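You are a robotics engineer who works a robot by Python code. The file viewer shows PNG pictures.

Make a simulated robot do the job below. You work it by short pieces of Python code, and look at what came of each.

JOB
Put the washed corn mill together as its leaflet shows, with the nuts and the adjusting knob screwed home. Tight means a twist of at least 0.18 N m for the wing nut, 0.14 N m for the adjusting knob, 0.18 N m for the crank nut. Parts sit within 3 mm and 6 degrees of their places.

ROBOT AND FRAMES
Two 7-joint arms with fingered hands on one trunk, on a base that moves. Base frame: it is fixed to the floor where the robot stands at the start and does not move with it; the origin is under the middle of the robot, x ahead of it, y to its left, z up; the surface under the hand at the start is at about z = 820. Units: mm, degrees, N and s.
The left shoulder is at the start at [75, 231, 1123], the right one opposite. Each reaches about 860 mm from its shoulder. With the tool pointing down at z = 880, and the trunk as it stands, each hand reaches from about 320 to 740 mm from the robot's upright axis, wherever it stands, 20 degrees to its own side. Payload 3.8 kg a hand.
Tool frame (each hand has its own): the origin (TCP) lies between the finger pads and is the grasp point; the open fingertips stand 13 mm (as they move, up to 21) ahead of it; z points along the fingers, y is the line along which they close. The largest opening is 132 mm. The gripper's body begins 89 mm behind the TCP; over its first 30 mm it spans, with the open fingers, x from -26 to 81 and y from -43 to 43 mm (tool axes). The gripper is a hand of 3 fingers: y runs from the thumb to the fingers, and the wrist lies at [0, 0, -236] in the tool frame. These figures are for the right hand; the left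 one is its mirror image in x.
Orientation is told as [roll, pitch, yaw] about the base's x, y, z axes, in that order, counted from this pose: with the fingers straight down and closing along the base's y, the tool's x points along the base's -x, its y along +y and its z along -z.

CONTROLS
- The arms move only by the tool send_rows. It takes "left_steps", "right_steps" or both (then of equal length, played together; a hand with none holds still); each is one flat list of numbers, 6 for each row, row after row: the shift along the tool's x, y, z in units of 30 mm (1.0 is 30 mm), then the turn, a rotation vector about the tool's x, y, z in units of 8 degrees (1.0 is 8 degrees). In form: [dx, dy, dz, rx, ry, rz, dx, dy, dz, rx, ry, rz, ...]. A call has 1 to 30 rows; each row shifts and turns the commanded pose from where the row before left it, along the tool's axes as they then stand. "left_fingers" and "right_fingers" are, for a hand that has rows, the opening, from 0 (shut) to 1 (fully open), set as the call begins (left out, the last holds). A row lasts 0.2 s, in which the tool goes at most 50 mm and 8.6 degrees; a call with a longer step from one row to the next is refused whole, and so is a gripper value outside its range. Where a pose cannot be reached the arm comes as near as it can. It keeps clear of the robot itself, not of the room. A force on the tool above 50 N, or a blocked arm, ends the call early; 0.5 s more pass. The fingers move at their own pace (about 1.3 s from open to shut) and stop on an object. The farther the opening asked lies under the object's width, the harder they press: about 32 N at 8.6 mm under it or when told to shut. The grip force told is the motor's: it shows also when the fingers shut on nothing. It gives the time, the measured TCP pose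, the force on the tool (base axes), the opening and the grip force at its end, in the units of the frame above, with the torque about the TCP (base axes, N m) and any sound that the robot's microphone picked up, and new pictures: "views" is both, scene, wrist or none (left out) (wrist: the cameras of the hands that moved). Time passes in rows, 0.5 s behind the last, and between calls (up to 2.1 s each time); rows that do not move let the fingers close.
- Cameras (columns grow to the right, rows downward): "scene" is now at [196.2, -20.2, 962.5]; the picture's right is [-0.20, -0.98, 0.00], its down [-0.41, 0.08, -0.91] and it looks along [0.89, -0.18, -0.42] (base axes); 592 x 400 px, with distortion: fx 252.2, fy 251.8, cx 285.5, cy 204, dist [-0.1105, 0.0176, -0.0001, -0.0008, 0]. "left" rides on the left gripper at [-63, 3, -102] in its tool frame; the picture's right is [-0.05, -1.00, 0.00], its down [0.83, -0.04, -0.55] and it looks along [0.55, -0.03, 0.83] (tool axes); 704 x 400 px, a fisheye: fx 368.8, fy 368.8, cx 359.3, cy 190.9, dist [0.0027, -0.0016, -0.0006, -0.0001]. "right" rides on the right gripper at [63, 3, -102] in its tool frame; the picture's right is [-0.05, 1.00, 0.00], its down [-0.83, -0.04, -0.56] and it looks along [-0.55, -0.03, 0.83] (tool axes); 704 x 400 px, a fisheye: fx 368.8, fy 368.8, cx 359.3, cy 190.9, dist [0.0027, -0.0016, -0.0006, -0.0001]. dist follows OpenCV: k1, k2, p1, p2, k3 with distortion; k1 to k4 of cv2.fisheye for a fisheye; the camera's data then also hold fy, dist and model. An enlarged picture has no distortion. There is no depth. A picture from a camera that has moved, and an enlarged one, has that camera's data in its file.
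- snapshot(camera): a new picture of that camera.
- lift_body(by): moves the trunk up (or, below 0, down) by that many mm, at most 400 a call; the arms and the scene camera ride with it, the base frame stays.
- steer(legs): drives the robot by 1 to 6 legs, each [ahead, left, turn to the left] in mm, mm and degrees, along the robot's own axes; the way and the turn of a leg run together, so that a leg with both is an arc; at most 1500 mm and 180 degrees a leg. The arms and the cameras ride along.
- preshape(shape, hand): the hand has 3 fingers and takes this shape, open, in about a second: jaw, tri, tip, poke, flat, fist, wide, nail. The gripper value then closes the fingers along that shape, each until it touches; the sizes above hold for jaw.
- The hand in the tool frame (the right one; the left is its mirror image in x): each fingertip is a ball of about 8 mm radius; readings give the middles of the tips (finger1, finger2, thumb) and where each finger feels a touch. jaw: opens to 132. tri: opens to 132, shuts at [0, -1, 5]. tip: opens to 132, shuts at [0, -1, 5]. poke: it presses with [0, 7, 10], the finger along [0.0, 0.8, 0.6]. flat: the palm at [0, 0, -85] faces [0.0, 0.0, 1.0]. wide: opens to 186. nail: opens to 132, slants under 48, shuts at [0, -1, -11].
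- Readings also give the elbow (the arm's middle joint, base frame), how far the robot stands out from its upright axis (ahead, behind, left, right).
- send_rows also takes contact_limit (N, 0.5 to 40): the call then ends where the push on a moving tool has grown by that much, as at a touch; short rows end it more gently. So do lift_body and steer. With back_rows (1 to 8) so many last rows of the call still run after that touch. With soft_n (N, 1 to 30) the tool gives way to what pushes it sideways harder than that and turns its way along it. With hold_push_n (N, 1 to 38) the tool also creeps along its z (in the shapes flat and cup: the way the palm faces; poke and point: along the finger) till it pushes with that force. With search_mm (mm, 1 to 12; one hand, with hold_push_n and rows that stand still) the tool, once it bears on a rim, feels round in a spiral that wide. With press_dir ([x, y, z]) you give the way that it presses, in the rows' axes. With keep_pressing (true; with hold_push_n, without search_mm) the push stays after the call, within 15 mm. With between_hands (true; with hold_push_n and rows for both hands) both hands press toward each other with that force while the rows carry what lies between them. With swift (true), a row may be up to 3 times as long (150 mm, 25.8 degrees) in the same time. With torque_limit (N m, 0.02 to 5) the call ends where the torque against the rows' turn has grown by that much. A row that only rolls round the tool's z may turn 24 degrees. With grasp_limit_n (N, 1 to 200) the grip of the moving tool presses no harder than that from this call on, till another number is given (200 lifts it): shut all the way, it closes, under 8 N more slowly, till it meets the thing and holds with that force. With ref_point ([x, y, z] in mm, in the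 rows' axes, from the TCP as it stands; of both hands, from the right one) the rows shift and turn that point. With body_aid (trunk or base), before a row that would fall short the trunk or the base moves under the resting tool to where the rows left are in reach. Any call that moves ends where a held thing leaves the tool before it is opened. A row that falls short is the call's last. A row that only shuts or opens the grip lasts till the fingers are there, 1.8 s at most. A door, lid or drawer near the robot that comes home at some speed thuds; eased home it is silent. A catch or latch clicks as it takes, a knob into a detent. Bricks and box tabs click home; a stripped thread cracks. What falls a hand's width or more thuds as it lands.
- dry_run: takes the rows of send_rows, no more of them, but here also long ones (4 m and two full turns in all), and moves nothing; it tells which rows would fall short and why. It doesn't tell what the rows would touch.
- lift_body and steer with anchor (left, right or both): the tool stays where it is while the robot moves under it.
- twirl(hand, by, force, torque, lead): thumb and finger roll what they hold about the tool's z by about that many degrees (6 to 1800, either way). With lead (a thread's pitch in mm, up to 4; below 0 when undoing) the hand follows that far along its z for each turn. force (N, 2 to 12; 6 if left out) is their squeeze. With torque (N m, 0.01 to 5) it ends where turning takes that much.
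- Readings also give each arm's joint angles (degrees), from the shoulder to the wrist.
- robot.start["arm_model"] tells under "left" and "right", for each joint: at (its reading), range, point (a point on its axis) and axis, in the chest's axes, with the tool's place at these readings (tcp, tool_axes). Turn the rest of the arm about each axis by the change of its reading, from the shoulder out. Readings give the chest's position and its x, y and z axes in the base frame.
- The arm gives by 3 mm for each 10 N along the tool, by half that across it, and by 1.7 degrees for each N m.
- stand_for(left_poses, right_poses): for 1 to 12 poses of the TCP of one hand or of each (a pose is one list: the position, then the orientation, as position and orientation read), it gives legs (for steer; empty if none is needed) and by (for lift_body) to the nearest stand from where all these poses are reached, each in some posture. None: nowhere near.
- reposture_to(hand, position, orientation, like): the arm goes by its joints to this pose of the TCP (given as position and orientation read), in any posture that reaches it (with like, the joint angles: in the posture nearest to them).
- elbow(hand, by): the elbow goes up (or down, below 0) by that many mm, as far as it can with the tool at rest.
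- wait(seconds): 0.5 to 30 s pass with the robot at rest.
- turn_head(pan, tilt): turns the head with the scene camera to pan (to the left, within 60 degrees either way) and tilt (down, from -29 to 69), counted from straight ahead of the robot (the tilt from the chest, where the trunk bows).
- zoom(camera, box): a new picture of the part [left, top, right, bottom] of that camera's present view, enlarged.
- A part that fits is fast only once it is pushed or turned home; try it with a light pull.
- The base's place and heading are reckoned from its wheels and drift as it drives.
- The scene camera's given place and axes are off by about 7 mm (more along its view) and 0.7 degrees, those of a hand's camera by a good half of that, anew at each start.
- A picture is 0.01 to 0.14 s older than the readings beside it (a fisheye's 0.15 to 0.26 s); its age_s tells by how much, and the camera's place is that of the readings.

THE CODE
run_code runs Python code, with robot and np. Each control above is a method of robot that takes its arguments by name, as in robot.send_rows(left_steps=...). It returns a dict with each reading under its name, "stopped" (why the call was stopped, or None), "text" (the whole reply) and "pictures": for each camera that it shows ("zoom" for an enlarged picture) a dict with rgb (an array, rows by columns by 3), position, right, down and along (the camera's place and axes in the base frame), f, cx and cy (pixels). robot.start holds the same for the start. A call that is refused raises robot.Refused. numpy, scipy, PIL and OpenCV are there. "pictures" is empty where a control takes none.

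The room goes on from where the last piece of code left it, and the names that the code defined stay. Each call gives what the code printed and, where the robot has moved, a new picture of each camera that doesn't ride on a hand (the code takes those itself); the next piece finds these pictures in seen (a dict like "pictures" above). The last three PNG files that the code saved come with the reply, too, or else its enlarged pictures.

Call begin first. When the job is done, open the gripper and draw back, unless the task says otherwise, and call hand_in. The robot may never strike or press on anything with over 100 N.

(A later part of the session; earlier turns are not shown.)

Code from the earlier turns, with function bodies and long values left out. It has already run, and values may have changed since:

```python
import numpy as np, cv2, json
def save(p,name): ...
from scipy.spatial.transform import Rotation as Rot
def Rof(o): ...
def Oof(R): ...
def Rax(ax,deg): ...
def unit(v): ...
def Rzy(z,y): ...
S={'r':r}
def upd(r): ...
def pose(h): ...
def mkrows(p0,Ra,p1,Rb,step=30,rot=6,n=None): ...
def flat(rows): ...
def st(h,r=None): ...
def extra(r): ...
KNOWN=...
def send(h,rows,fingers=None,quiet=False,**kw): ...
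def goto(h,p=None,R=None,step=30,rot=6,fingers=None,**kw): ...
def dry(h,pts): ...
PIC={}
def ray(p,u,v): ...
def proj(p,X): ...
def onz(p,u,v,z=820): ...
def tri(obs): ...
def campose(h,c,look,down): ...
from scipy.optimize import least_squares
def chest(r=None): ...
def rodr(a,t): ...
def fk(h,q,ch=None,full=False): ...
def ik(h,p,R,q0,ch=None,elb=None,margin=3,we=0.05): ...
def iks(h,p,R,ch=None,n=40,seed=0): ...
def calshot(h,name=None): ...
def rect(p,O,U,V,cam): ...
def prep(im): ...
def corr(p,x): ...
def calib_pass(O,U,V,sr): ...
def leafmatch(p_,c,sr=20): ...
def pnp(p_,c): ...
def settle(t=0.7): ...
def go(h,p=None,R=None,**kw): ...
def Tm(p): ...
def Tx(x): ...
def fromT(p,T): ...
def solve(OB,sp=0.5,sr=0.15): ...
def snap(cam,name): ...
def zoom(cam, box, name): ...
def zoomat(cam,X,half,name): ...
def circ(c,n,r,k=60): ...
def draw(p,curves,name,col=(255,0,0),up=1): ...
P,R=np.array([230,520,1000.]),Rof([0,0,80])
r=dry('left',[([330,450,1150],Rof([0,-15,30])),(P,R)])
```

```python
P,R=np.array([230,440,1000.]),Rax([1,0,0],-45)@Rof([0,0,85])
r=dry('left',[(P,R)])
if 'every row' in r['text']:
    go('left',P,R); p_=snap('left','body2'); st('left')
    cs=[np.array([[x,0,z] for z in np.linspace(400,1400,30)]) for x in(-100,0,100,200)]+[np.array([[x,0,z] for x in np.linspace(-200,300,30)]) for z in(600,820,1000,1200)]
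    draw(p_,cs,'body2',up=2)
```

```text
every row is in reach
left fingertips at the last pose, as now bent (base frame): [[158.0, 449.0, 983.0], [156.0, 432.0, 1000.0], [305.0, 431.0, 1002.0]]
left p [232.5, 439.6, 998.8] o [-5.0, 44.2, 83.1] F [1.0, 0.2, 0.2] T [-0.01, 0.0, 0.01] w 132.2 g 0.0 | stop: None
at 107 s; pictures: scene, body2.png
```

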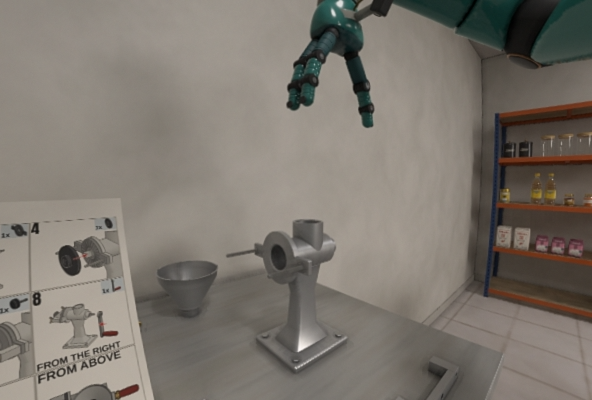

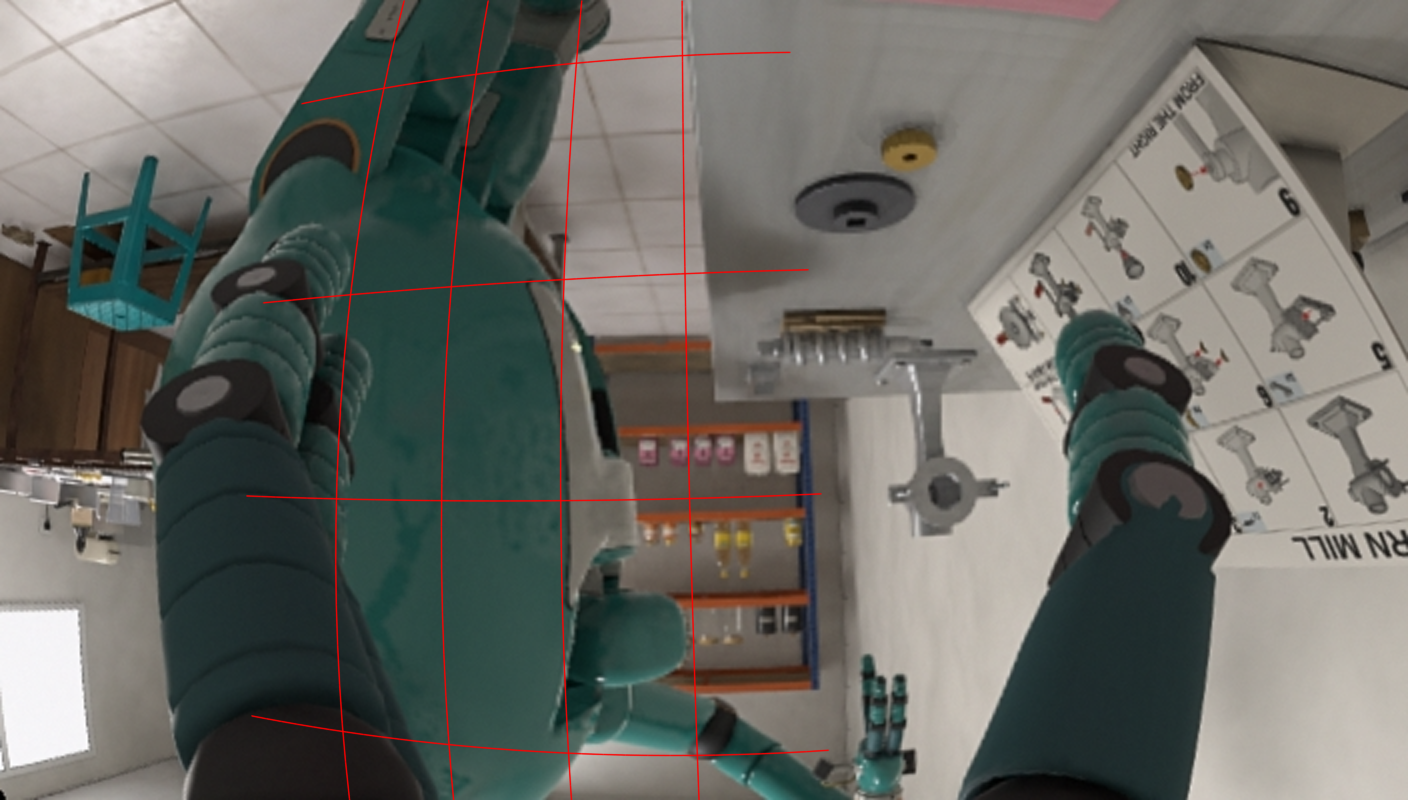

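```python
go('left',[300,400,1080],Rof([0,10,60]))
go('right',[380,-155,1020],Rof([0,0,0]),step=25); st('right')
snap('right','a0')
zoomat('right',[345,-155,850],170,'a_r1')
upd(robot.turn_head(pan=-40,tilt=45)); settle()
zoomat('scene',[345,-155,850],85,'a_s1')
```

```text
right p [380.5, -155.5, 1019.1] o [0.0, -0.1, -0.1] F [0.3, -0.8, -0.4] T [0.03, 0.0, 0.02] w 131.8 g 0.1 | stop: None
at 115 s; pictures: scene, a0.png, a_r1.png, a_s1.png
```

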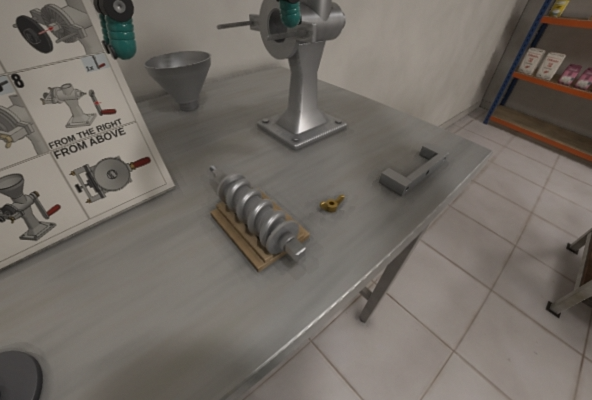

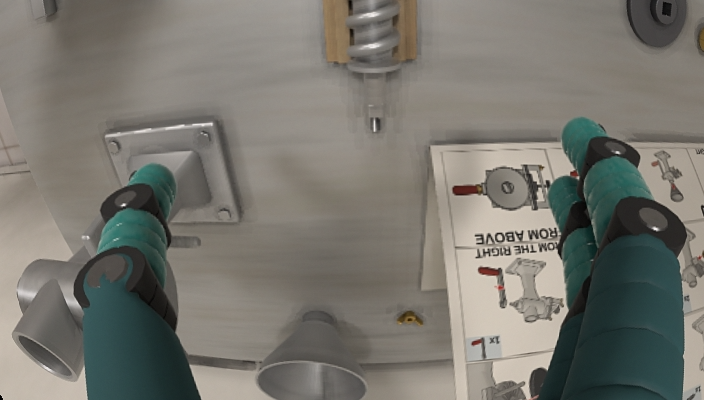

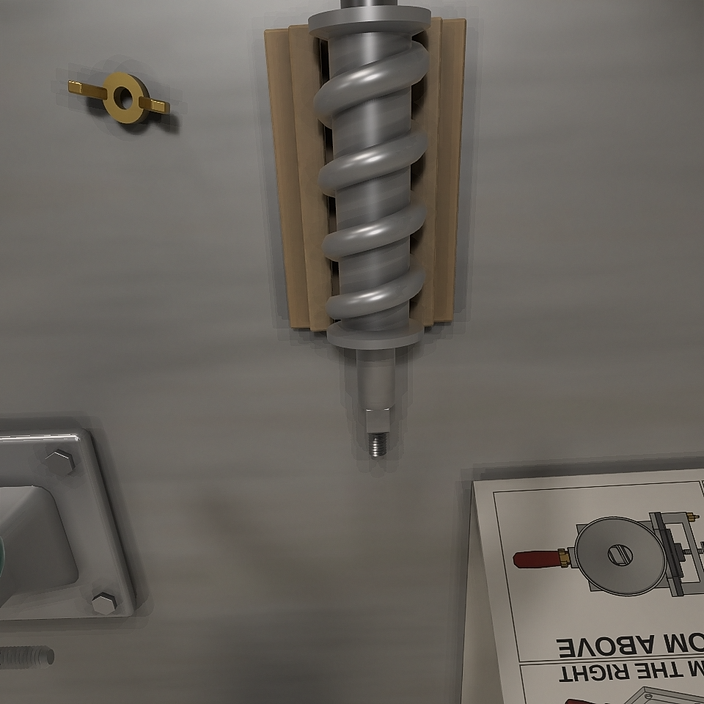

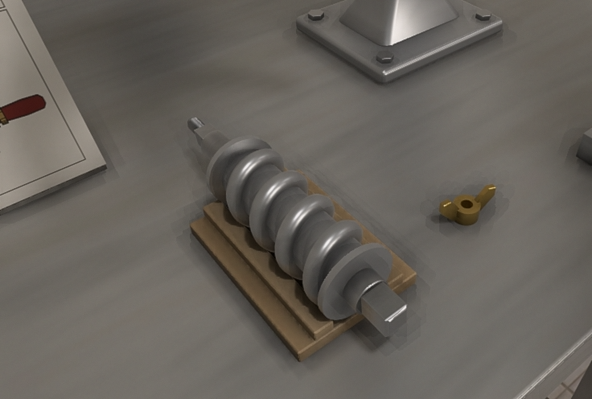

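```python
go('right',[300,-155,960],Rof([0,0,0]),step=25); st('right')
zoomat('right',[340,-155,850],150,'a_r2')
zoomat('right',[275,-155,850],55,'a_r3')
zoomat('scene',[275,-155,850],35,'a_s2')
```

```text
right p [298.9, -155.2, 960.3] o [0.0, -0.1, -0.1] F [0.6, 0.4, -1.2] T [-0.03, 0.01, 0.0] w 131.8 g 0.1 | stop: None
at 117 s; pictures: scene, a_r2.png, a_r3.png, a_s2.png
```

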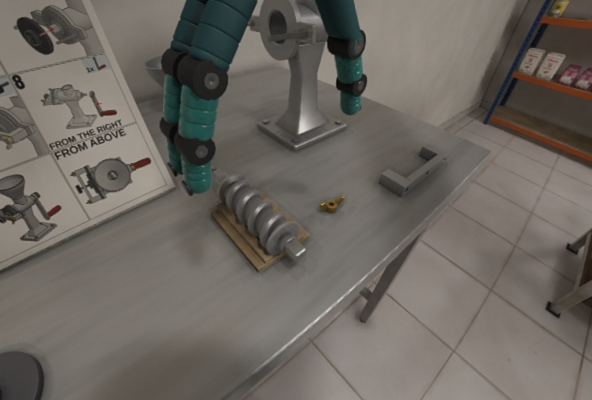

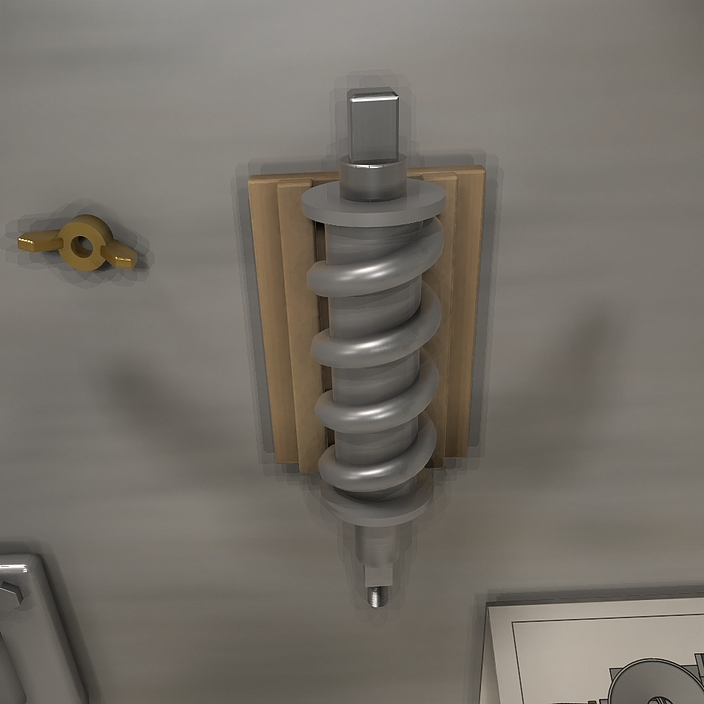

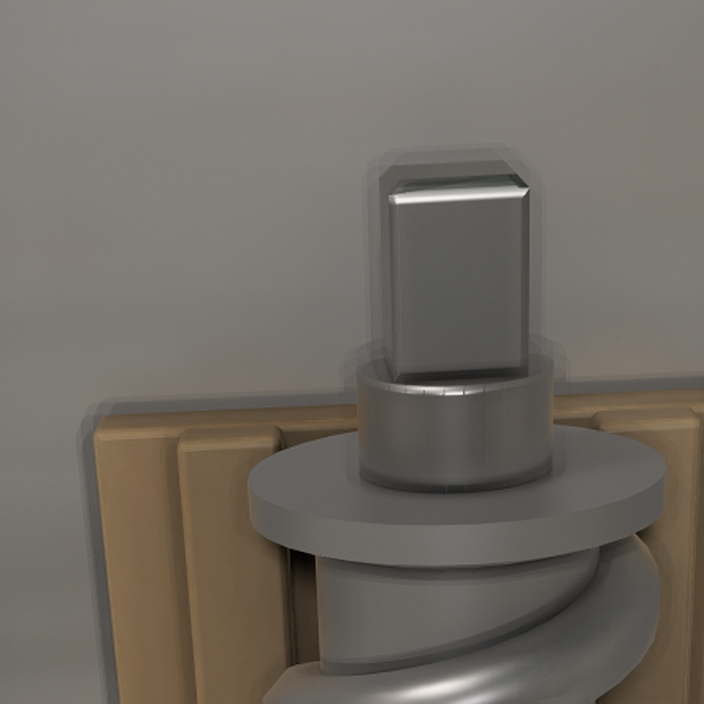

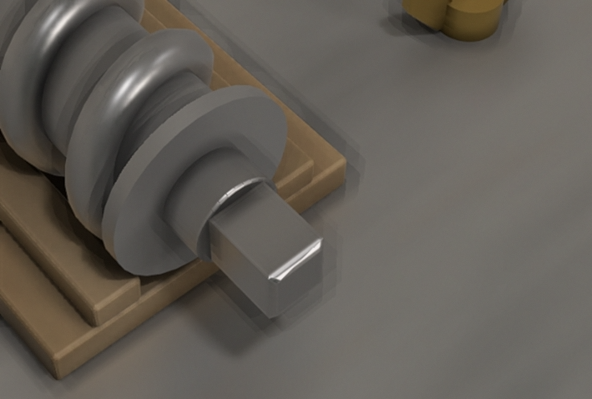

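```python
r2,r3,s2,s1,r1=[PIC[k] for k in('a_r2','a_r3','a_s2','a_s1','a_r1')]
c1=tri([(r3,391,198),(s2,321,240)]);c2=tri([(r3,526,190),(s2,270,278)]); print(c1,c2,np.linalg.norm(c1[0]-c2[0]))
tp=tri([(r2,378,600),(s1,192,124),(r1,378,451)]);print(tp)
print('cradle corners',tri([(r3,97,432),(s2,345,158)]),tri([(r2,485,168),(s2,57,360)]))
print('wing',tri([(r2,81,247),(s1,467,205),(r1,122,98)]))
zc=846
for nm,pp,pts in [('r2',r2,[(302,201),(445,200),(322,500),(433,497),(378,603),(326,230),(423,230),(356,530),(398,530),(365,570),(392,570),(368,595),(387,595),(341,180),(406,180)])]:
    for u,v in pts: print((u,v),onz(pp,u,v,zc))
```

```text
(array([ 265.42, -151.41,  851.34]), [0.5, 0.5]) (array([ 265.29, -139.9 ,  851.48]), [0.59, 0.59]) 11.50556507287795
(array([ 439.27, -146.95,  846.45]), [0.62, 0.63, 0.87])
cradle corners (array([ 288.65, -181.67,  826.41]), [0.41, 0.41]) (array([ 288.69, -112.43,  825.88]), [0.43, 0.43])
wing (array([ 305.01, -235.92,  826.36]), [0.95, 0.52, 0.52])
(302, 201) [ 290.8  -165.26  846.  ]
(445, 200) [ 292.5  -126.27  846.  ]
(322, 500) [ 391.98 -165.63  846.  ]
(433, 497) [ 392.61 -127.    846.  ]
(378, 603) [ 442.14 -146.89  846.  ]
(326, 230) [ 298.96 -159.14  846.  ]
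(423, 230) [ 300.32 -132.12  846.  ]
(356, 530) [ 405.89 -154.21  846.  ]
(398, 530) [ 406.63 -139.16  846.  ]
(365, 570) [ 425.04 -151.47  846.  ]
(392, 570) [ 425.54 -141.41  846.  ]
(368, 595) [ 437.76 -150.65  846.  ]
(387, 595) [ 438.12 -143.39  846.  ]
(341, 180) [ 285.87 -154.38  846.  ]
(406, 180) [ 286.75 -136.93  846.  ]
at 117 s; pictures: none, as the robot has not moved
```

```python
def grip(h,f,n=1,**kw):
    r=upd(robot.send_rows(**{h+'_steps':[0.]*6*n,h+'_fingers':float(f)},**kw))
    for l in r['text'].split('\n'):
        if not any(l.split(':')[0]==x for x in KNOWN) and 'joints allow' not in l: print('   >>',l)
    return r
for f in (0.8,0.65,0.5,0.4,0.3,0.2,0.1,0.0,0.45):
    r=grip('right',f); print(f,r['right_gripper_width'],r['right_fingertips'],r['right_grip_force'])
a=PIC['m_s1']; 
def onplane(p,u,v,X,n):
    o,d=ray(p,u,v); return o+d*((np.array(X)-o)@np.array(n))/(d@np.array(n))
for u,v in[(268,147),(268,233),(268,151),(268,230),(270,106),(270,276)]: print(onplane(a,u,v,[484,-296,990],[0,1,0]))
```

```text
>> left_mean force: [-0.25, 0.04, -0.02]
   >> right_mean force: [0.19, -0.2, 0.0]
0.8 100.7 [[11.8, 60.7, 6.1], [-12.1, 60.0, 5.0], [-0.3, -61.7, 3.4]] 0.1
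   >> left_mean force: [0.11, -0.17, -0.07]
   >> right_mean force: [0.14, 0.0, -0.1]
0.65 84.1 [[11.9, 49.1, 5.2], [-11.8, 49.5, 5.1], [-0.6, -50.8, 4.7]] 0.0
   >> left_mean force: [-0.28, 0.27, -0.11]
   >> right_mean force: [0.01, -0.29, 0.11]
0.5 65.6 [[12.1, 41.3, 5.7], [-12.1, 41.0, 4.5], [-0.4, -42.0, 4.0]] 0.2
   >> left_mean force: [-0.04, 0.15, -0.11]
   >> right_mean force: [0.12, 0.24, 0.35]
0.4 51.7 [[12.1, 34.4, 6.6], [-11.8, 33.2, 5.7], [-0.4, -33.8, 3.9]] 0.0
   >> left_mean force: [0.18, 0.0, 0.25]
   >> right_mean force: [-0.12, -0.13, 0.1]
0.3 40.0 [[12.5, 27.8, 4.4], [-12.5, 27.0, 5.0], [0.0, -27.7, 2.6]] 0.1
   >> left_mean force: [0.02, 0.05, -0.18]
   >> right_mean force: [0.03, -0.2, 0.03]
0.2 24.5 [[11.9, 22.0, 5.5], [-11.8, 21.6, 5.4], [-0.3, -22.0, 3.8]] 0.1
   >> left_mean force: [-0.08, -0.01, -0.17]
   >> right_mean force: [0.21, 0.31, 0.17]
0.1 14.0 [[11.4, 10.9, 2.7], [-11.4, 11.3, 3.8], [0.0, -11.1, 1.8]] 0.0
   >> left_mean force: [-0.11, -0.1, -0.08]
   >> right_mean force: [-0.02, 0.08, -0.07]
0.0 0.3 [[12.0, 1.3, 1.5], [-12.1, 1.3, 1.9], [-0.5, 0.6, 0.5]] 32.5
   >> left_mean force: [-0.11, -0.1, -0.2]
   >> right_mean force: [-0.19, -0.09, 0.27]
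0.45 58.7 [[11.9, 37.6, 5.7], [-12.3, 37.7, 6.1], [0.0, -39.0, 4.6]] 0.1
[ 484.75 -296.   1011.36]
[ 484.83 -296.    969.1 ]
[ 484.76 -296.   1009.41]
[ 484.83 -296.    970.58]
[ 483.11 -296.   1031.15]
[ 483.24 -296.    947.84]
at 129 s; pictures: scene
```

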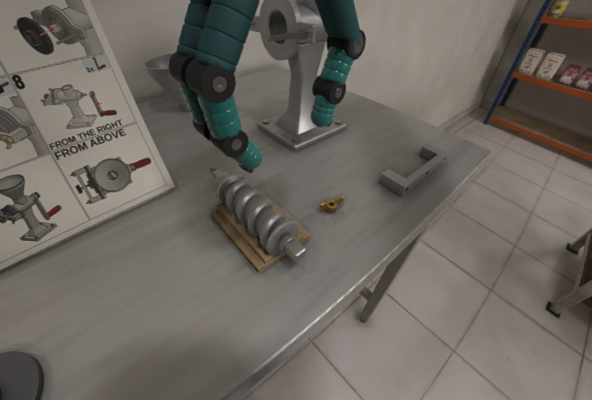

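```python
b,c=PIC['m_r1'],PIC['m_r2']
for pp,L in [(c,[((534,182),(700,177.5)),((505,534),(680,529.3)),((135,296),(480,286)),((160,483),(490,473))]),(b,[((404,181),(630,173.7)),((483,522),(666,518))])]:
    for A,B in L:
        A=onz(pp,*A,990.5);B=onz(pp,*B,990.5); print(A,B,np.degrees(np.arctan2(B[0]-A[0],B[1]-A[1])))
go('right',[318,-146.2,900],Rof([0,0,-0.4]),step=20); st('right')
zoomat('right',[318,-146,850],130,'z1')
```

```text
[ 426.74 -290.99  990.5 ] [ 427.62 -249.28  990.5 ] 1.2147645943922618
[ 542.49 -292.41  990.5 ] [ 543.21 -236.77  990.5 ] 0.744891788051443
[ 453.34 -397.07  990.5 ] [ 454.94 -303.58  990.5 ] 0.9765373917587896
[ 516.85 -399.79  990.5 ] [ 517.91 -298.23  990.5 ] 0.6008591629233171
[ 426.03 -293.5   990.5 ] [ 426.8  -236.45  990.5 ] 0.7774765697124076
[ 541.41 -295.13  990.5 ] [ 542.42 -238.4   990.5 ] 1.024189264001468
right p [318.7, -145.3, 900.0] o [-0.1, 0.0, -0.1] F [-0.2, 0.3, 0.5] T [-0.02, -0.03, 0.0] w 58.8 g 0.1 | stop: None
at 130 s; pictures: scene, z1.png
```

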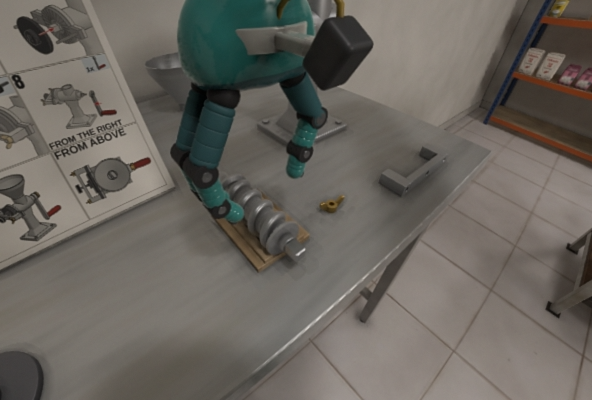

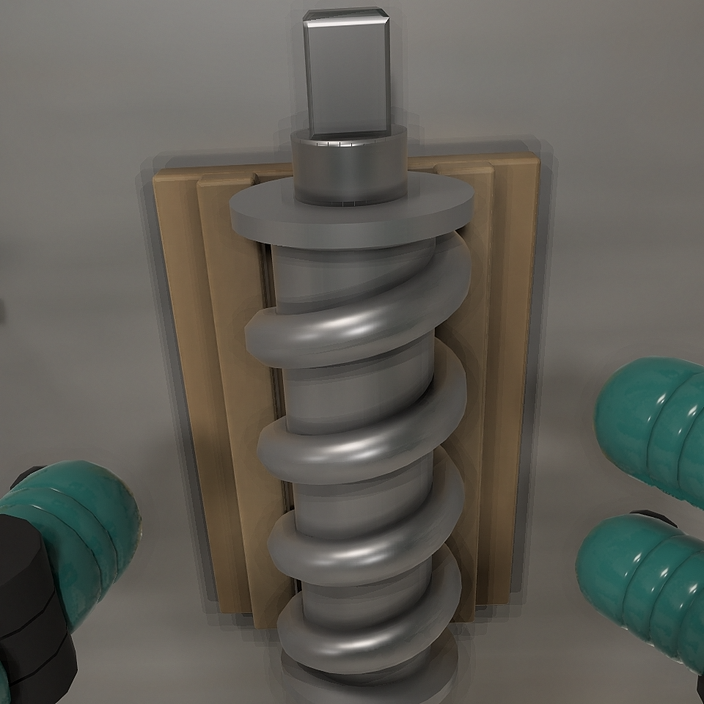

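```python
z1=PIC['z1']
for u,v in[(245,335),(258,448),(268,548),(279,632),(471,275),(467,398),(464,500),(461,592),(229,212),(474,205)]: print((u,v),onz(z1,u,v,845.5))
```

```text
(245, 335) [ 313.52 -164.5   845.5 ]
(258, 448) [ 335.85 -164.63  845.5 ]
(268, 548) [ 358.81 -165.08  845.5 ]
(279, 632) [ 381.04 -164.94  845.5 ]
(471, 275) [ 305.   -124.93  845.5 ]
(467, 398) [ 327.56 -125.06  845.5 ]
(464, 500) [ 349.38 -125.12  845.5 ]
(461, 592) [ 372.09 -125.25  845.5 ]
(229, 212) [ 292.7  -164.68  845.5 ]
(474, 205) [ 293.67 -124.74  845.5 ]
at 130 s; pictures: none, as the robot has not moved
```

```python
go('right',[326,-145.5,870],Rof([0,0,-0.4]),step=15)
go('right',[326,-145.5,849.5],Rof([0,0,-0.4]),step=8,contact_limit=5); st('right')
r=grip('right',0.0,grasp_limit_n=30); settle(); st('right'); print(S['r']['right_fingertips'])
zoomat('right',[326,-146,850],140,'z1')
```

```text
right p [326.3, -146.0, 848.1] o [0.2, -0.1, -0.3] F [-0.3, -0.3, -0.2] T [0.0, -0.03, 0.0] w 58.8 g 0.0 | stop: None
   >> left_mean force: [0.03, 0.11, 0.16]
   >> right_mean force: [0.18, 0.71, 0.23]
   >> right_touch: [[11.8, 21.9, 9.4], [-11.6, 22.3, 9.4], [-0.6, -18.5, 2.5]]
right p [326.3, -145.8, 848.0] o [0.3, -0.1, -0.3] F [0.1, 1.3, 0.9] T [0.04, 0.0, 0.01] w 33.0 g 29.4 | stop: None
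[[11.9, 26.2, 6.2], [-12.2, 25.2, 5.6], [-0.1, -23.4, 2.3]]
at 136 s; pictures: scene, z1.png
```

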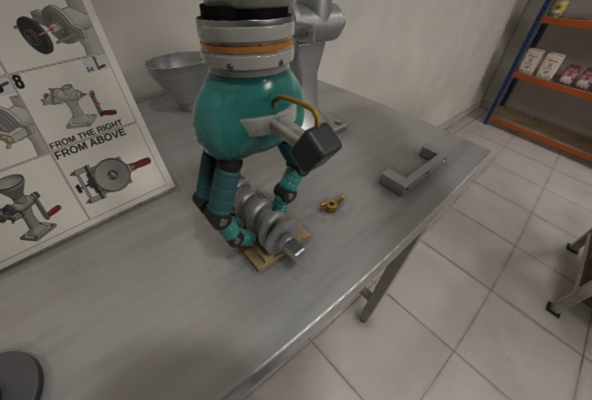

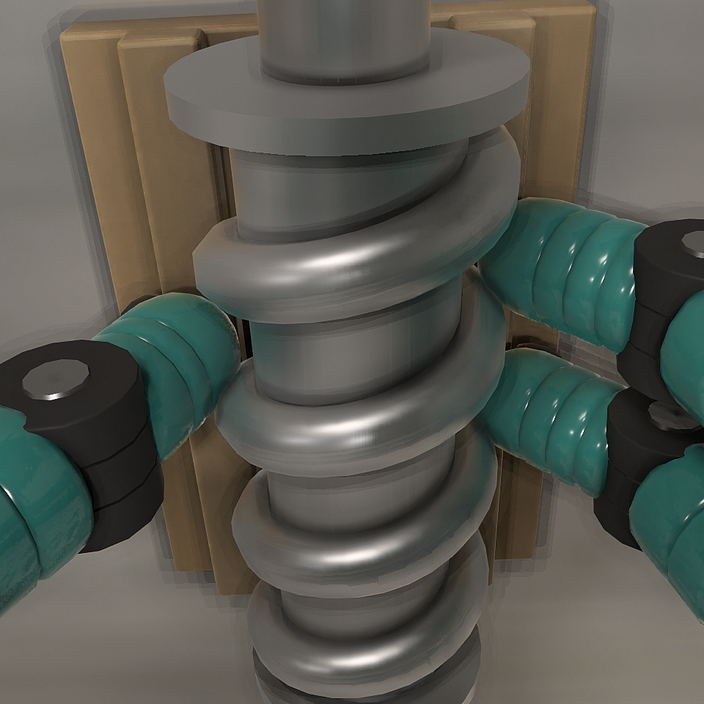

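```python
P,R=pose('right'); go('right',P+[0,0,25],R,step=6); r=settle(1.5); st('right'); extra(r); print(S['r']['right_fingertips'])
zoomat('scene',[340,-146,860],85,'z2')
zoomat('right',[326,-146,875],140,'z1')
```

```text
>> right_touch: [[11.0, 19.8, 4.3], [-12.3, 20.1, 3.8], [0.0, -19.3, 3.2]]
right p [327.2, -145.8, 873.3] o [0.2, 0.0, -0.3] F [-0.9, 0.4, -5.8] T [0.03, 0.09, 0.03] w 32.6 g 29.9 | stop: None
   >> left_mean force: [-0.11, 0.06, 0.03]
   >> right_mean force: [-0.07, 0.06, -5.97]
   >> right_touch: [[11.3, 19.7, 4.3], [-11.9, 18.9, 4.4], [0.2, -19.6, 3.2]]
[[11.1, 24.1, 5.0], [-11.6, 23.7, 6.1], [-0.3, -24.5, 4.6]]
at 140 s; pictures: scene, z2.png, z1.png
```

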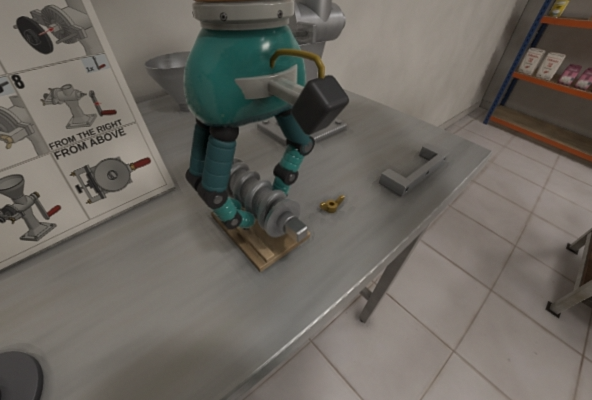

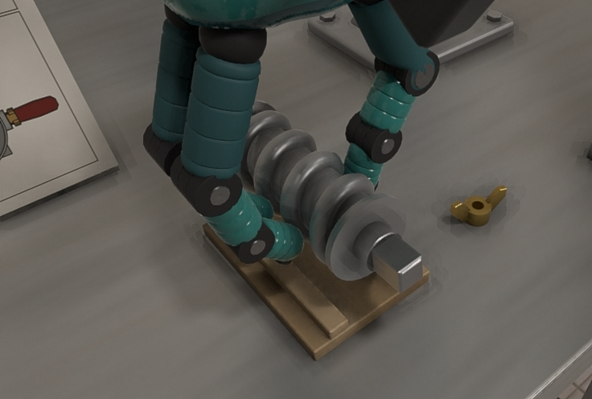

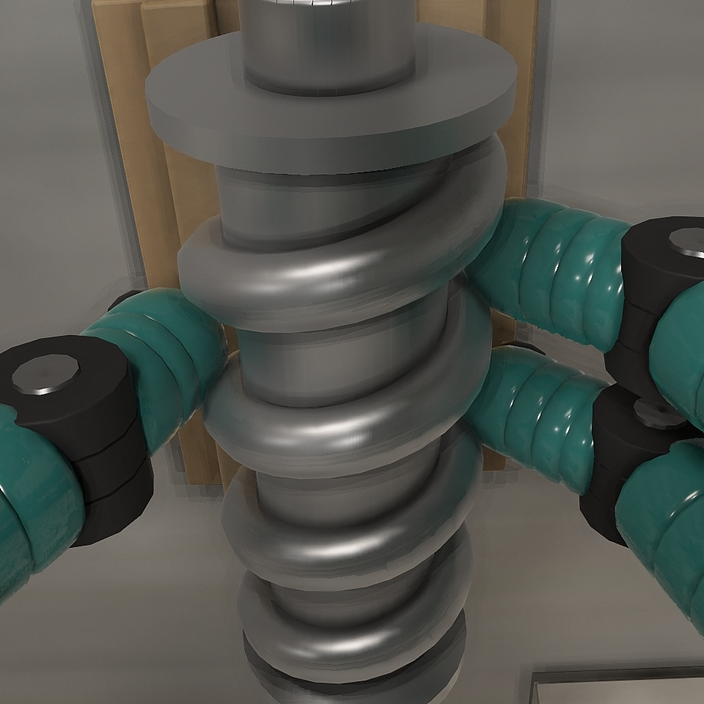

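```python
MA=np.array([np.sin(np.radians(.85)),np.cos(np.radians(.85)),0]); MX=np.cross(MA,[0,0,1.]); MB=np.array([484.0,-296,990.3]); Z=np.array([0,0,1.])
print(MX)
Rin=Rof([0,0,-90.85])
P1=MB+MA*140+[0,0,40]
r=dry('right',[([335,-146,1030],Rof([0,0,0])),(P1,Rin),(MB+MA*30+[0,0,4],Rin)])
if 'every row' in r['text']:
    go('right',[335,-146,1030],Rof([0,0,0]),step=15)
    go('right',P1,Rin,step=12,rot=4)
    go('right',MB+MA*140+[0,0,4],Rin,step=10); st('right'); print(S['r']['right_joint angles'])
    upd(robot.turn_head(pan=-30,tilt=20)); settle()
    zoomat('scene',MB+MA*90,85,'i_s1')
    zoomat('right',MB+MA*110,170,'i_r1')
```

```text
[ 1.   -0.01  0.  ]
every row is in reach
right fingertips at the last pose, as now bent (base frame): [[508.0, -256.0, 989.0], [507.0, -280.0, 988.0], [458.0, -267.0, 990.0]]
   >> right_touch: [[10.7, 18.2, 3.8], [-12.1, 18.9, 4.3], [-0.1, -19.6, 3.0]]
   >> right_touch: [[11.0, 18.8, 3.0], [-12.0, 18.4, 2.8], [-0.4, -19.6, 2.8]]
   >> right_touch: [[11.1, 18.8, 4.1], [-11.7, 19.4, 4.6], [-0.5, -20.2, 2.8]]
right p [485.0, -155.3, 994.6] o [0.0, -0.1, -90.7] F [-0.3, 0.2, -6.2] T [0.06, -0.02, 0.0] w 31.9 g 29.9 | stop: None
[95.1, 54.8, -78.2, 93.4, 98.4, -86.4, 59.0]
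at 153 s; pictures: scene, i_s1.png, i_r1.png
```

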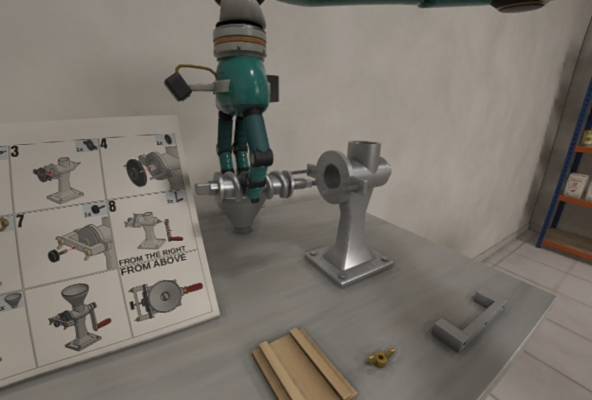

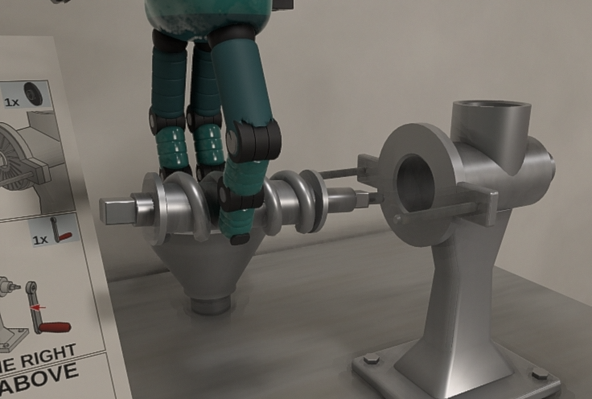

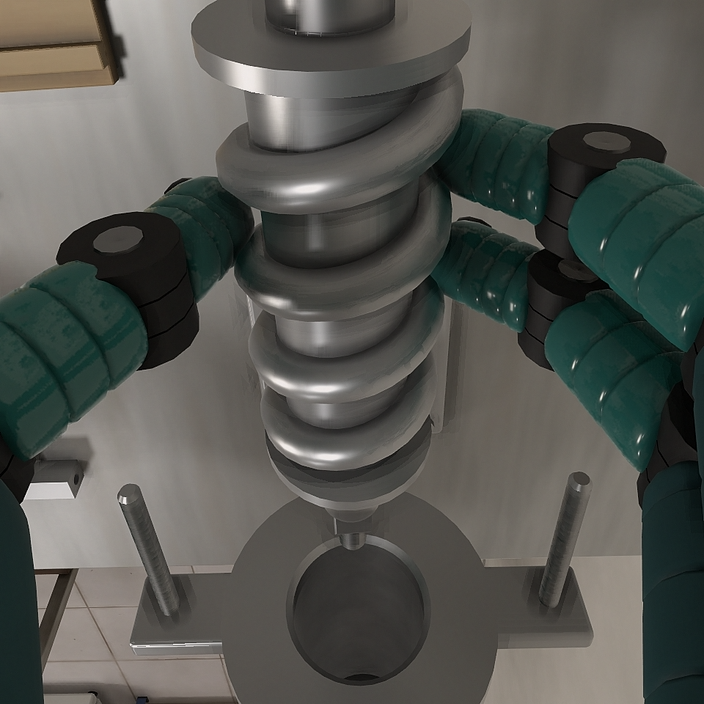

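```python
s,r_=PIC['i_s1'],PIC['i_r1']
print('tip',tri([(s,382,198),(r_,353,541)]))
print('bore',tri([(s,413.5,181),(r_,359,610)]), onplane(s,413.5,181,MB,MA),onplane(r_,359,610,MB,MA))
print('studs',tri([(s,397,218),(r_,127,491)]),onz(r_,127,491,990.5),onz(r_,581,478,990.5))
def aug(c,d,up=Z):
    # c: centre of front face of front collar, d: toward thin end
    d=unit(d); e=unit(np.cross(d,up)); f=np.cross(e,d); cs=[]
    for s_,r in[(0,19.5),(4,19.5),(100,19.5),(104,19.5),(-8.5,8.6),(131,7.5),(151,3.5)]: cs.append(circ(c+d*s_,d,r))
    for s_ in(-26,-8.5): cs.append(np.array([c+d*s_+6*(a*e+b*f) for a,b in[(1,1),(1,-1),(-1,-1),(-1,1),(1,1)]]))
    return cs
def linedist(p,u,v,c,d):
    o,r=ray(p,u,v); n=unit(np.cross(r,d)); return (o-c)@n
# silhouette points: (picture,u,v,radius)
sil=[(s,151,172,19.5),(s,157,245,19.5),(s,306,169,19.5),(s,311,232.5,19.5),(r_,191,28,19.5),(r_,471,18,19.5),(r_,266,447,19.5),(r_,432,432,19.5)]
def f(x):
    c=np.array([x[0],-120,x[1]]); d=unit([x[2]/100,-1,x[3]/100]); return [abs(linedist(p,u,v,c,d))-r-x[4] for p,u,v,r in sil]
o=least_squares(f,[486,990,0,0,0]); print(o.x,o.fun)
c=np.array([o.x[0],-120,o.x[1]]); d=unit([o.x[2]/100,-1,o.x[3]/100])
draw(s,aug(c,d),'o1',up=2); draw(r_,aug(c,d),'o2')
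```

```text
tip (array([ 483.89, -269.74,  984.85]), [0.17, 0.17])
bore (array([ 484.41, -295.71,  992.48]), [0.64, 0.64]) [ 484.36 -296.01  993.05] [ 484.46 -296.01  991.63]
studs (array([ 426.63, -236.07,  990.33]), [0.68, 0.68]) [ 427.17 -234.65  990.5 ] [ 542.36 -235.73  990.5 ]
[486.63 997.55  -1.95  -8.15  -0.09] [ 0.02 -0.03 -0.05  0.01 -0.1  -0.12  0.12  0.13]
at 153 s; pictures: o1.png, o2.png
```

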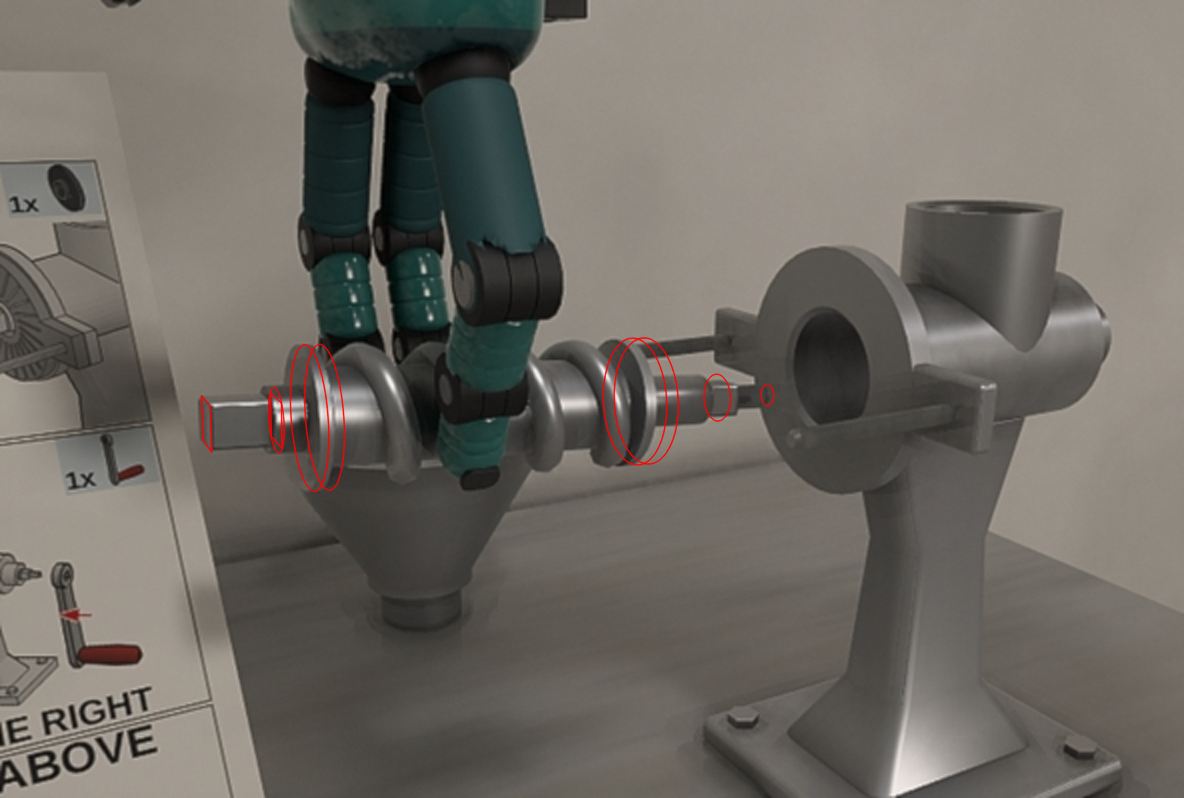

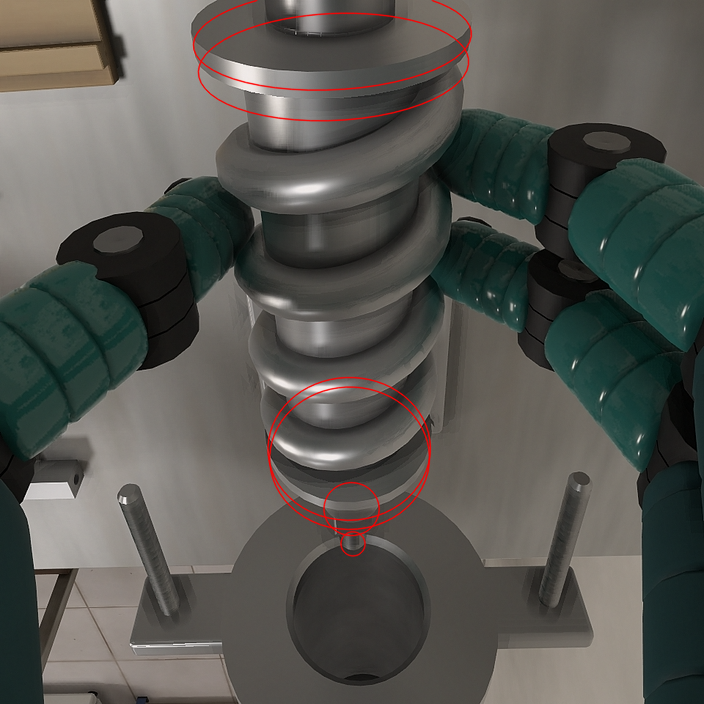

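```python
def align(a,b):
    a=unit(a);b=unit(b);v=np.cross(a,b); s=np.linalg.norm(v)
    return np.eye(3) if s<1e-9 else Rot.from_rotvec(v/s*np.arctan2(s,a@b)).as_matrix()
MB=np.array([484.3,-296,990.6])
P,R=pose('right'); c=c-d*3
cT=R.T@(c-P); dT=R.T@d
Rn=align(d,-MA)@R
def augpose(s_): return MB+MA*s_-Rn@cT   # s_: front collar face distance from the flange
go('right',augpose(178),Rn,step=5,rot=2)
go('right',augpose(108),Rn,step=8,contact_limit=4); st('right')
P,R=pose('right'); c=P+R@cT; d=R@dT; print(c,d)
s=zoomat('scene',MB+MA*45,60,'i_s1'); r_=zoomat('right',MB+MA*45,130,'i_r1')
```

```text
>> right_touch: [[11.1, 18.6, 4.0], [-11.5, 19.1, 4.2], [-0.5, -20.4, 3.4]]
   >> right_touch: [[11.9, 19.0, 4.0], [-12.4, 18.7, 4.3], [-0.1, -19.7, 2.7]]
right p [484.7, -227.5, 990.5] o [-0.3, -4.6, -90.2] F [-0.6, 0.8, -5.5] T [0.11, 0.0, -0.01] w 31.9 g 29.8 | stop: None
[ 486.07 -189.07  990.67] [-0.01 -1.   -0.  ]
at 158 s; pictures: scene, i_s1.png, i_r1.png
```

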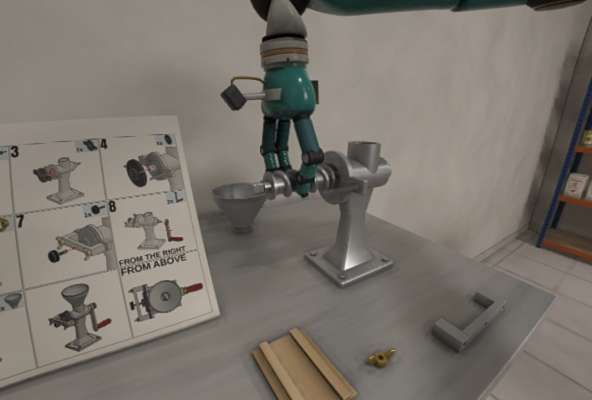

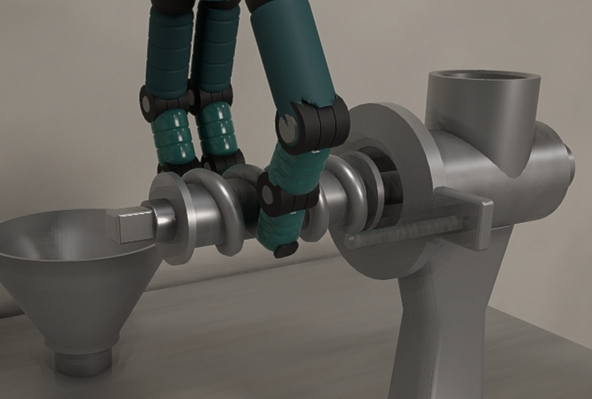

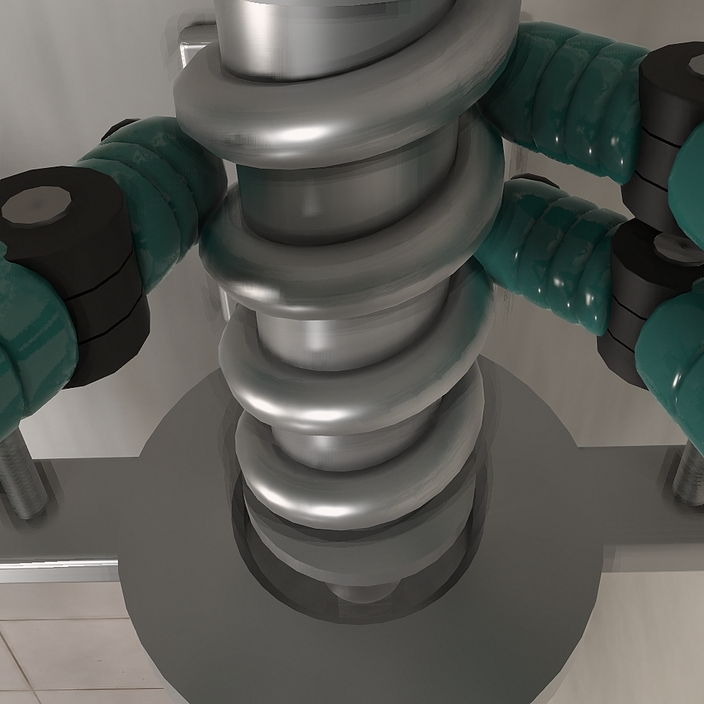

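```python
def line(h,vec,step=3,**kw):
    P,R=pose(h); r=send(h,mkrows(P,R,P+np.array(vec,float),R,step),quiet=True,**kw)
    for l in r['text'].split('\n'):
        if not any(l.split(':')[0]==x for x in KNOWN) and 'joints allow' not in l and 'mean force' not in l: print('   >>',l)
    st(h,r); return r
r=line('right',-MA*20,step=2,contact_limit=5); settle(); st('right')
if not r['stopped']:
    r=line('right',-MA*22,step=2,contact_limit=6); settle(); st('right')
s=zoomat('scene',MB+MA*35,60,'i_s1'); r_=snap('right','i_r1')
```

```text
>> right_touch: [[11.3, 19.1, 3.4], [-12.2, 19.0, 2.7], [0.4, -19.5, 2.6]]
right p [484.9, -245.9, 990.2] o [-0.3, -4.6, -90.3] F [-0.6, 0.1, -6.9] T [0.11, -0.02, -0.04] w 31.9 g 29.7 | stop: None
right p [484.9, -245.9, 990.2] o [-0.3, -4.6, -90.3] F [-0.4, 0.3, -6.9] T [0.13, -0.02, 0.0] w 31.9 g 29.5 | stop: None
   >> right_touch: [[11.2, 17.9, 4.6], [-12.4, 19.2, 4.7], [-0.2, -19.7, 4.1]]
right p [485.5, -268.7, 990.2] o [-0.3, -4.6, -90.2] F [-2.0, 0.6, -6.7] T [0.08, 0.05, -0.01] w 32.2 g 29.9 | stop: None
right p [485.6, -268.8, 990.1] o [-0.2, -4.6, -90.3] F [-2.6, 1.3, -6.5] T [0.08, 0.02, -0.01] w 32.2 g 30.2 | stop: None
at 165 s; pictures: scene, i_s1.png, i_r1.png
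```

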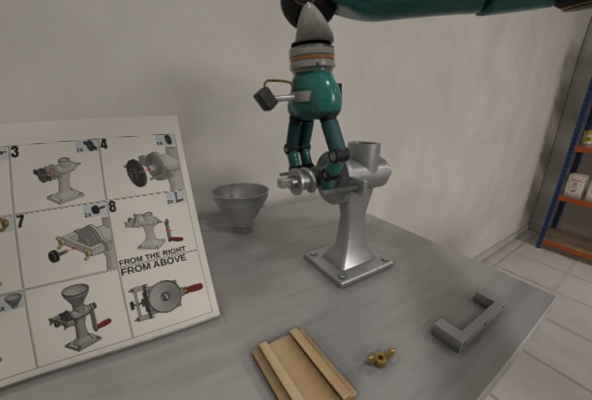

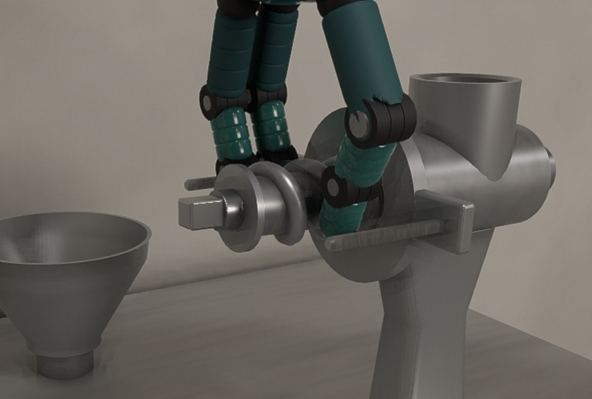

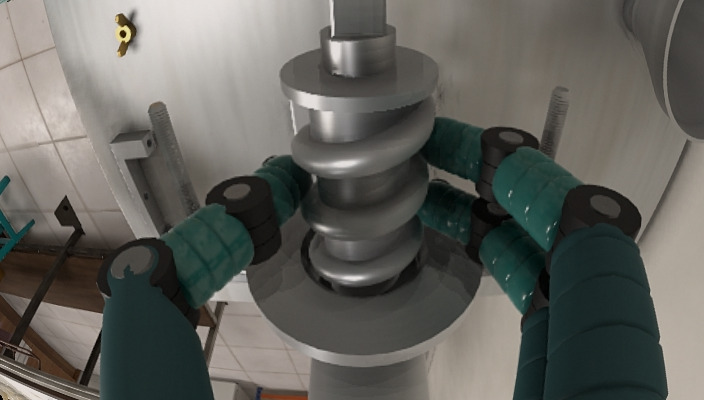

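```python
r=line('right',-MA*3-MX*0.7+[0,0,-0.4],step=1,contact_limit=5); settle()
grip('right',0.34); settle(); st('right'); print(S['r']['right_fingertips'])
s=zoomat('scene',MB+MA*35,60,'i_s1'); r_=snap('right','i_r1')
```

```text
>> right_touch: [[10.3, 18.4, 4.1], [-12.2, 18.8, 4.7], [-0.3, -20.2, 3.2]]
right p [483.7, -270.5, 990.1] o [-0.2, -4.6, -90.2] F [-0.2, 0.9, -6.0] T [0.09, -0.01, -0.01] w 32.0 g 29.9 | stop: None
   >> left_mean force: [-0.12, 0.18, -0.16]
   >> right_mean force: [0.05, 0.12, -2.26]
right p [484.0, -270.3, 990.5] o [-0.3, -4.7, -90.2] F [0.0, 0.0, 0.2] T [0.03, -0.02, 0.01] w 44.8 g 0.0 | stop: None
[[12.2, 31.6, 4.8], [-12.1, 31.5, 6.7], [-0.5, -31.1, 3.3]]
at 168 s; pictures: scene, i_s1.png, i_r1.png
```

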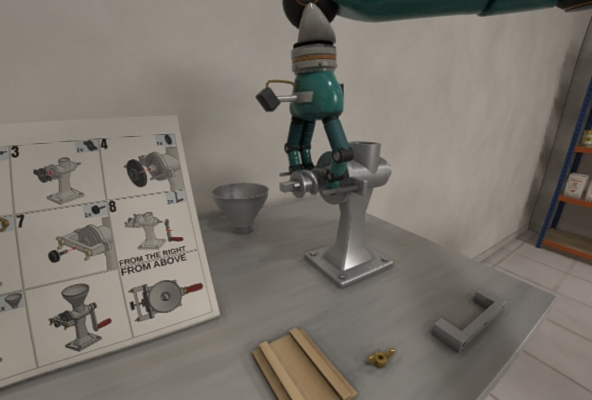

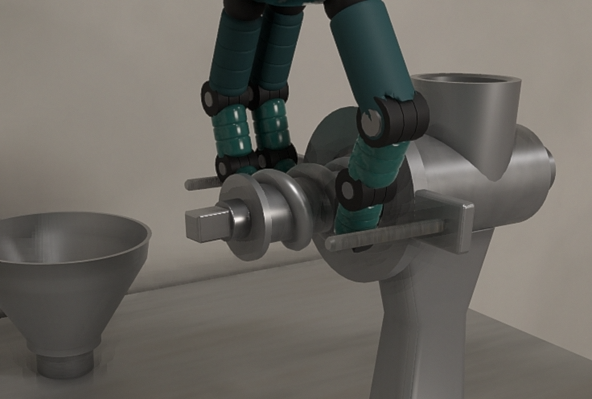

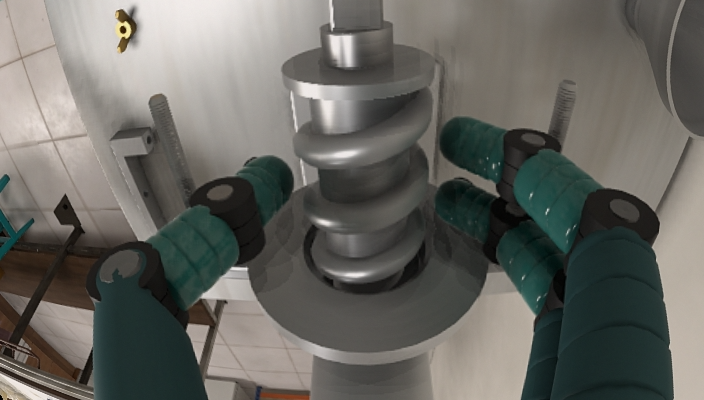

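```python
r=line('right',MA*22+[0,0,-1.5],step=4); settle()
grip('right',0.0,grasp_limit_n=20); settle(); st('right')
r=line('right',[0,0,1.5],step=1); r=settle(1); st('right')
r=line('right',-MA*22,step=2,contact_limit=6); settle(); st('right')
s=zoomat('scene',MB+MA*35,60,'i_s1'); r_=snap('right','i_r1')
```

```text
right p [484.1, -250.0, 990.2] o [-0.2, -4.7, -90.2] F [-0.4, -0.7, 0.0] T [0.03, 0.01, 0.01] w 44.8 g 0.0 | stop: None
   >> left_mean force: [0.15, 0.0, -0.08]
   >> right_mean force: [-0.35, 0.15, 0.01]
   >> right_touch: [[10.9, 19.1, 3.1], [-12.1, 18.9, 3.5], [-0.3, -19.5, 2.9]]
right p [482.8, -249.1, 988.1] o [-0.2, -4.7, -90.3] F [-1.0, 0.2, 0.8] T [-0.02, 0.03, -0.07] w 34.2 g 19.9 | stop: None
   >> right_touch: [[11.1, 19.2, 3.4], [-12.1, 20.5, 3.6], [0.1, -19.7, 3.2]]
right p [482.9, -249.8, 989.8] o [-0.2, -4.6, -90.2] F [-0.4, 0.8, -0.7] T [0.03, 0.02, -0.01] w 33.9 g 20.0 | stop: None
right p [482.9, -249.8, 989.7] o [-0.2, -4.6, -90.2] F [-0.3, -0.5, -0.1] T [0.03, 0.0, -0.05] w 33.9 g 20.3 | stop: None
   >> right_touch: [[11.6, 18.3, 3.5], [-12.5, 18.6, 3.4], [-0.7, -19.0, 3.1]]
right p [484.3, -271.0, 989.8] o [-0.3, -4.6, -90.2] F [-1.3, 0.7, -2.6] T [0.04, -0.01, -0.08] w 33.9 g 20.1 | stop: None
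right p [484.3, -271.0, 989.8] o [-0.2, -4.6, -90.3] F [-2.2, 2.1, -5.0] T [0.06, 0.0, -0.07] w 33.9 g 20.6 | stop: None
at 178 s; pictures: scene, i_s1.png, i_r1.png
```

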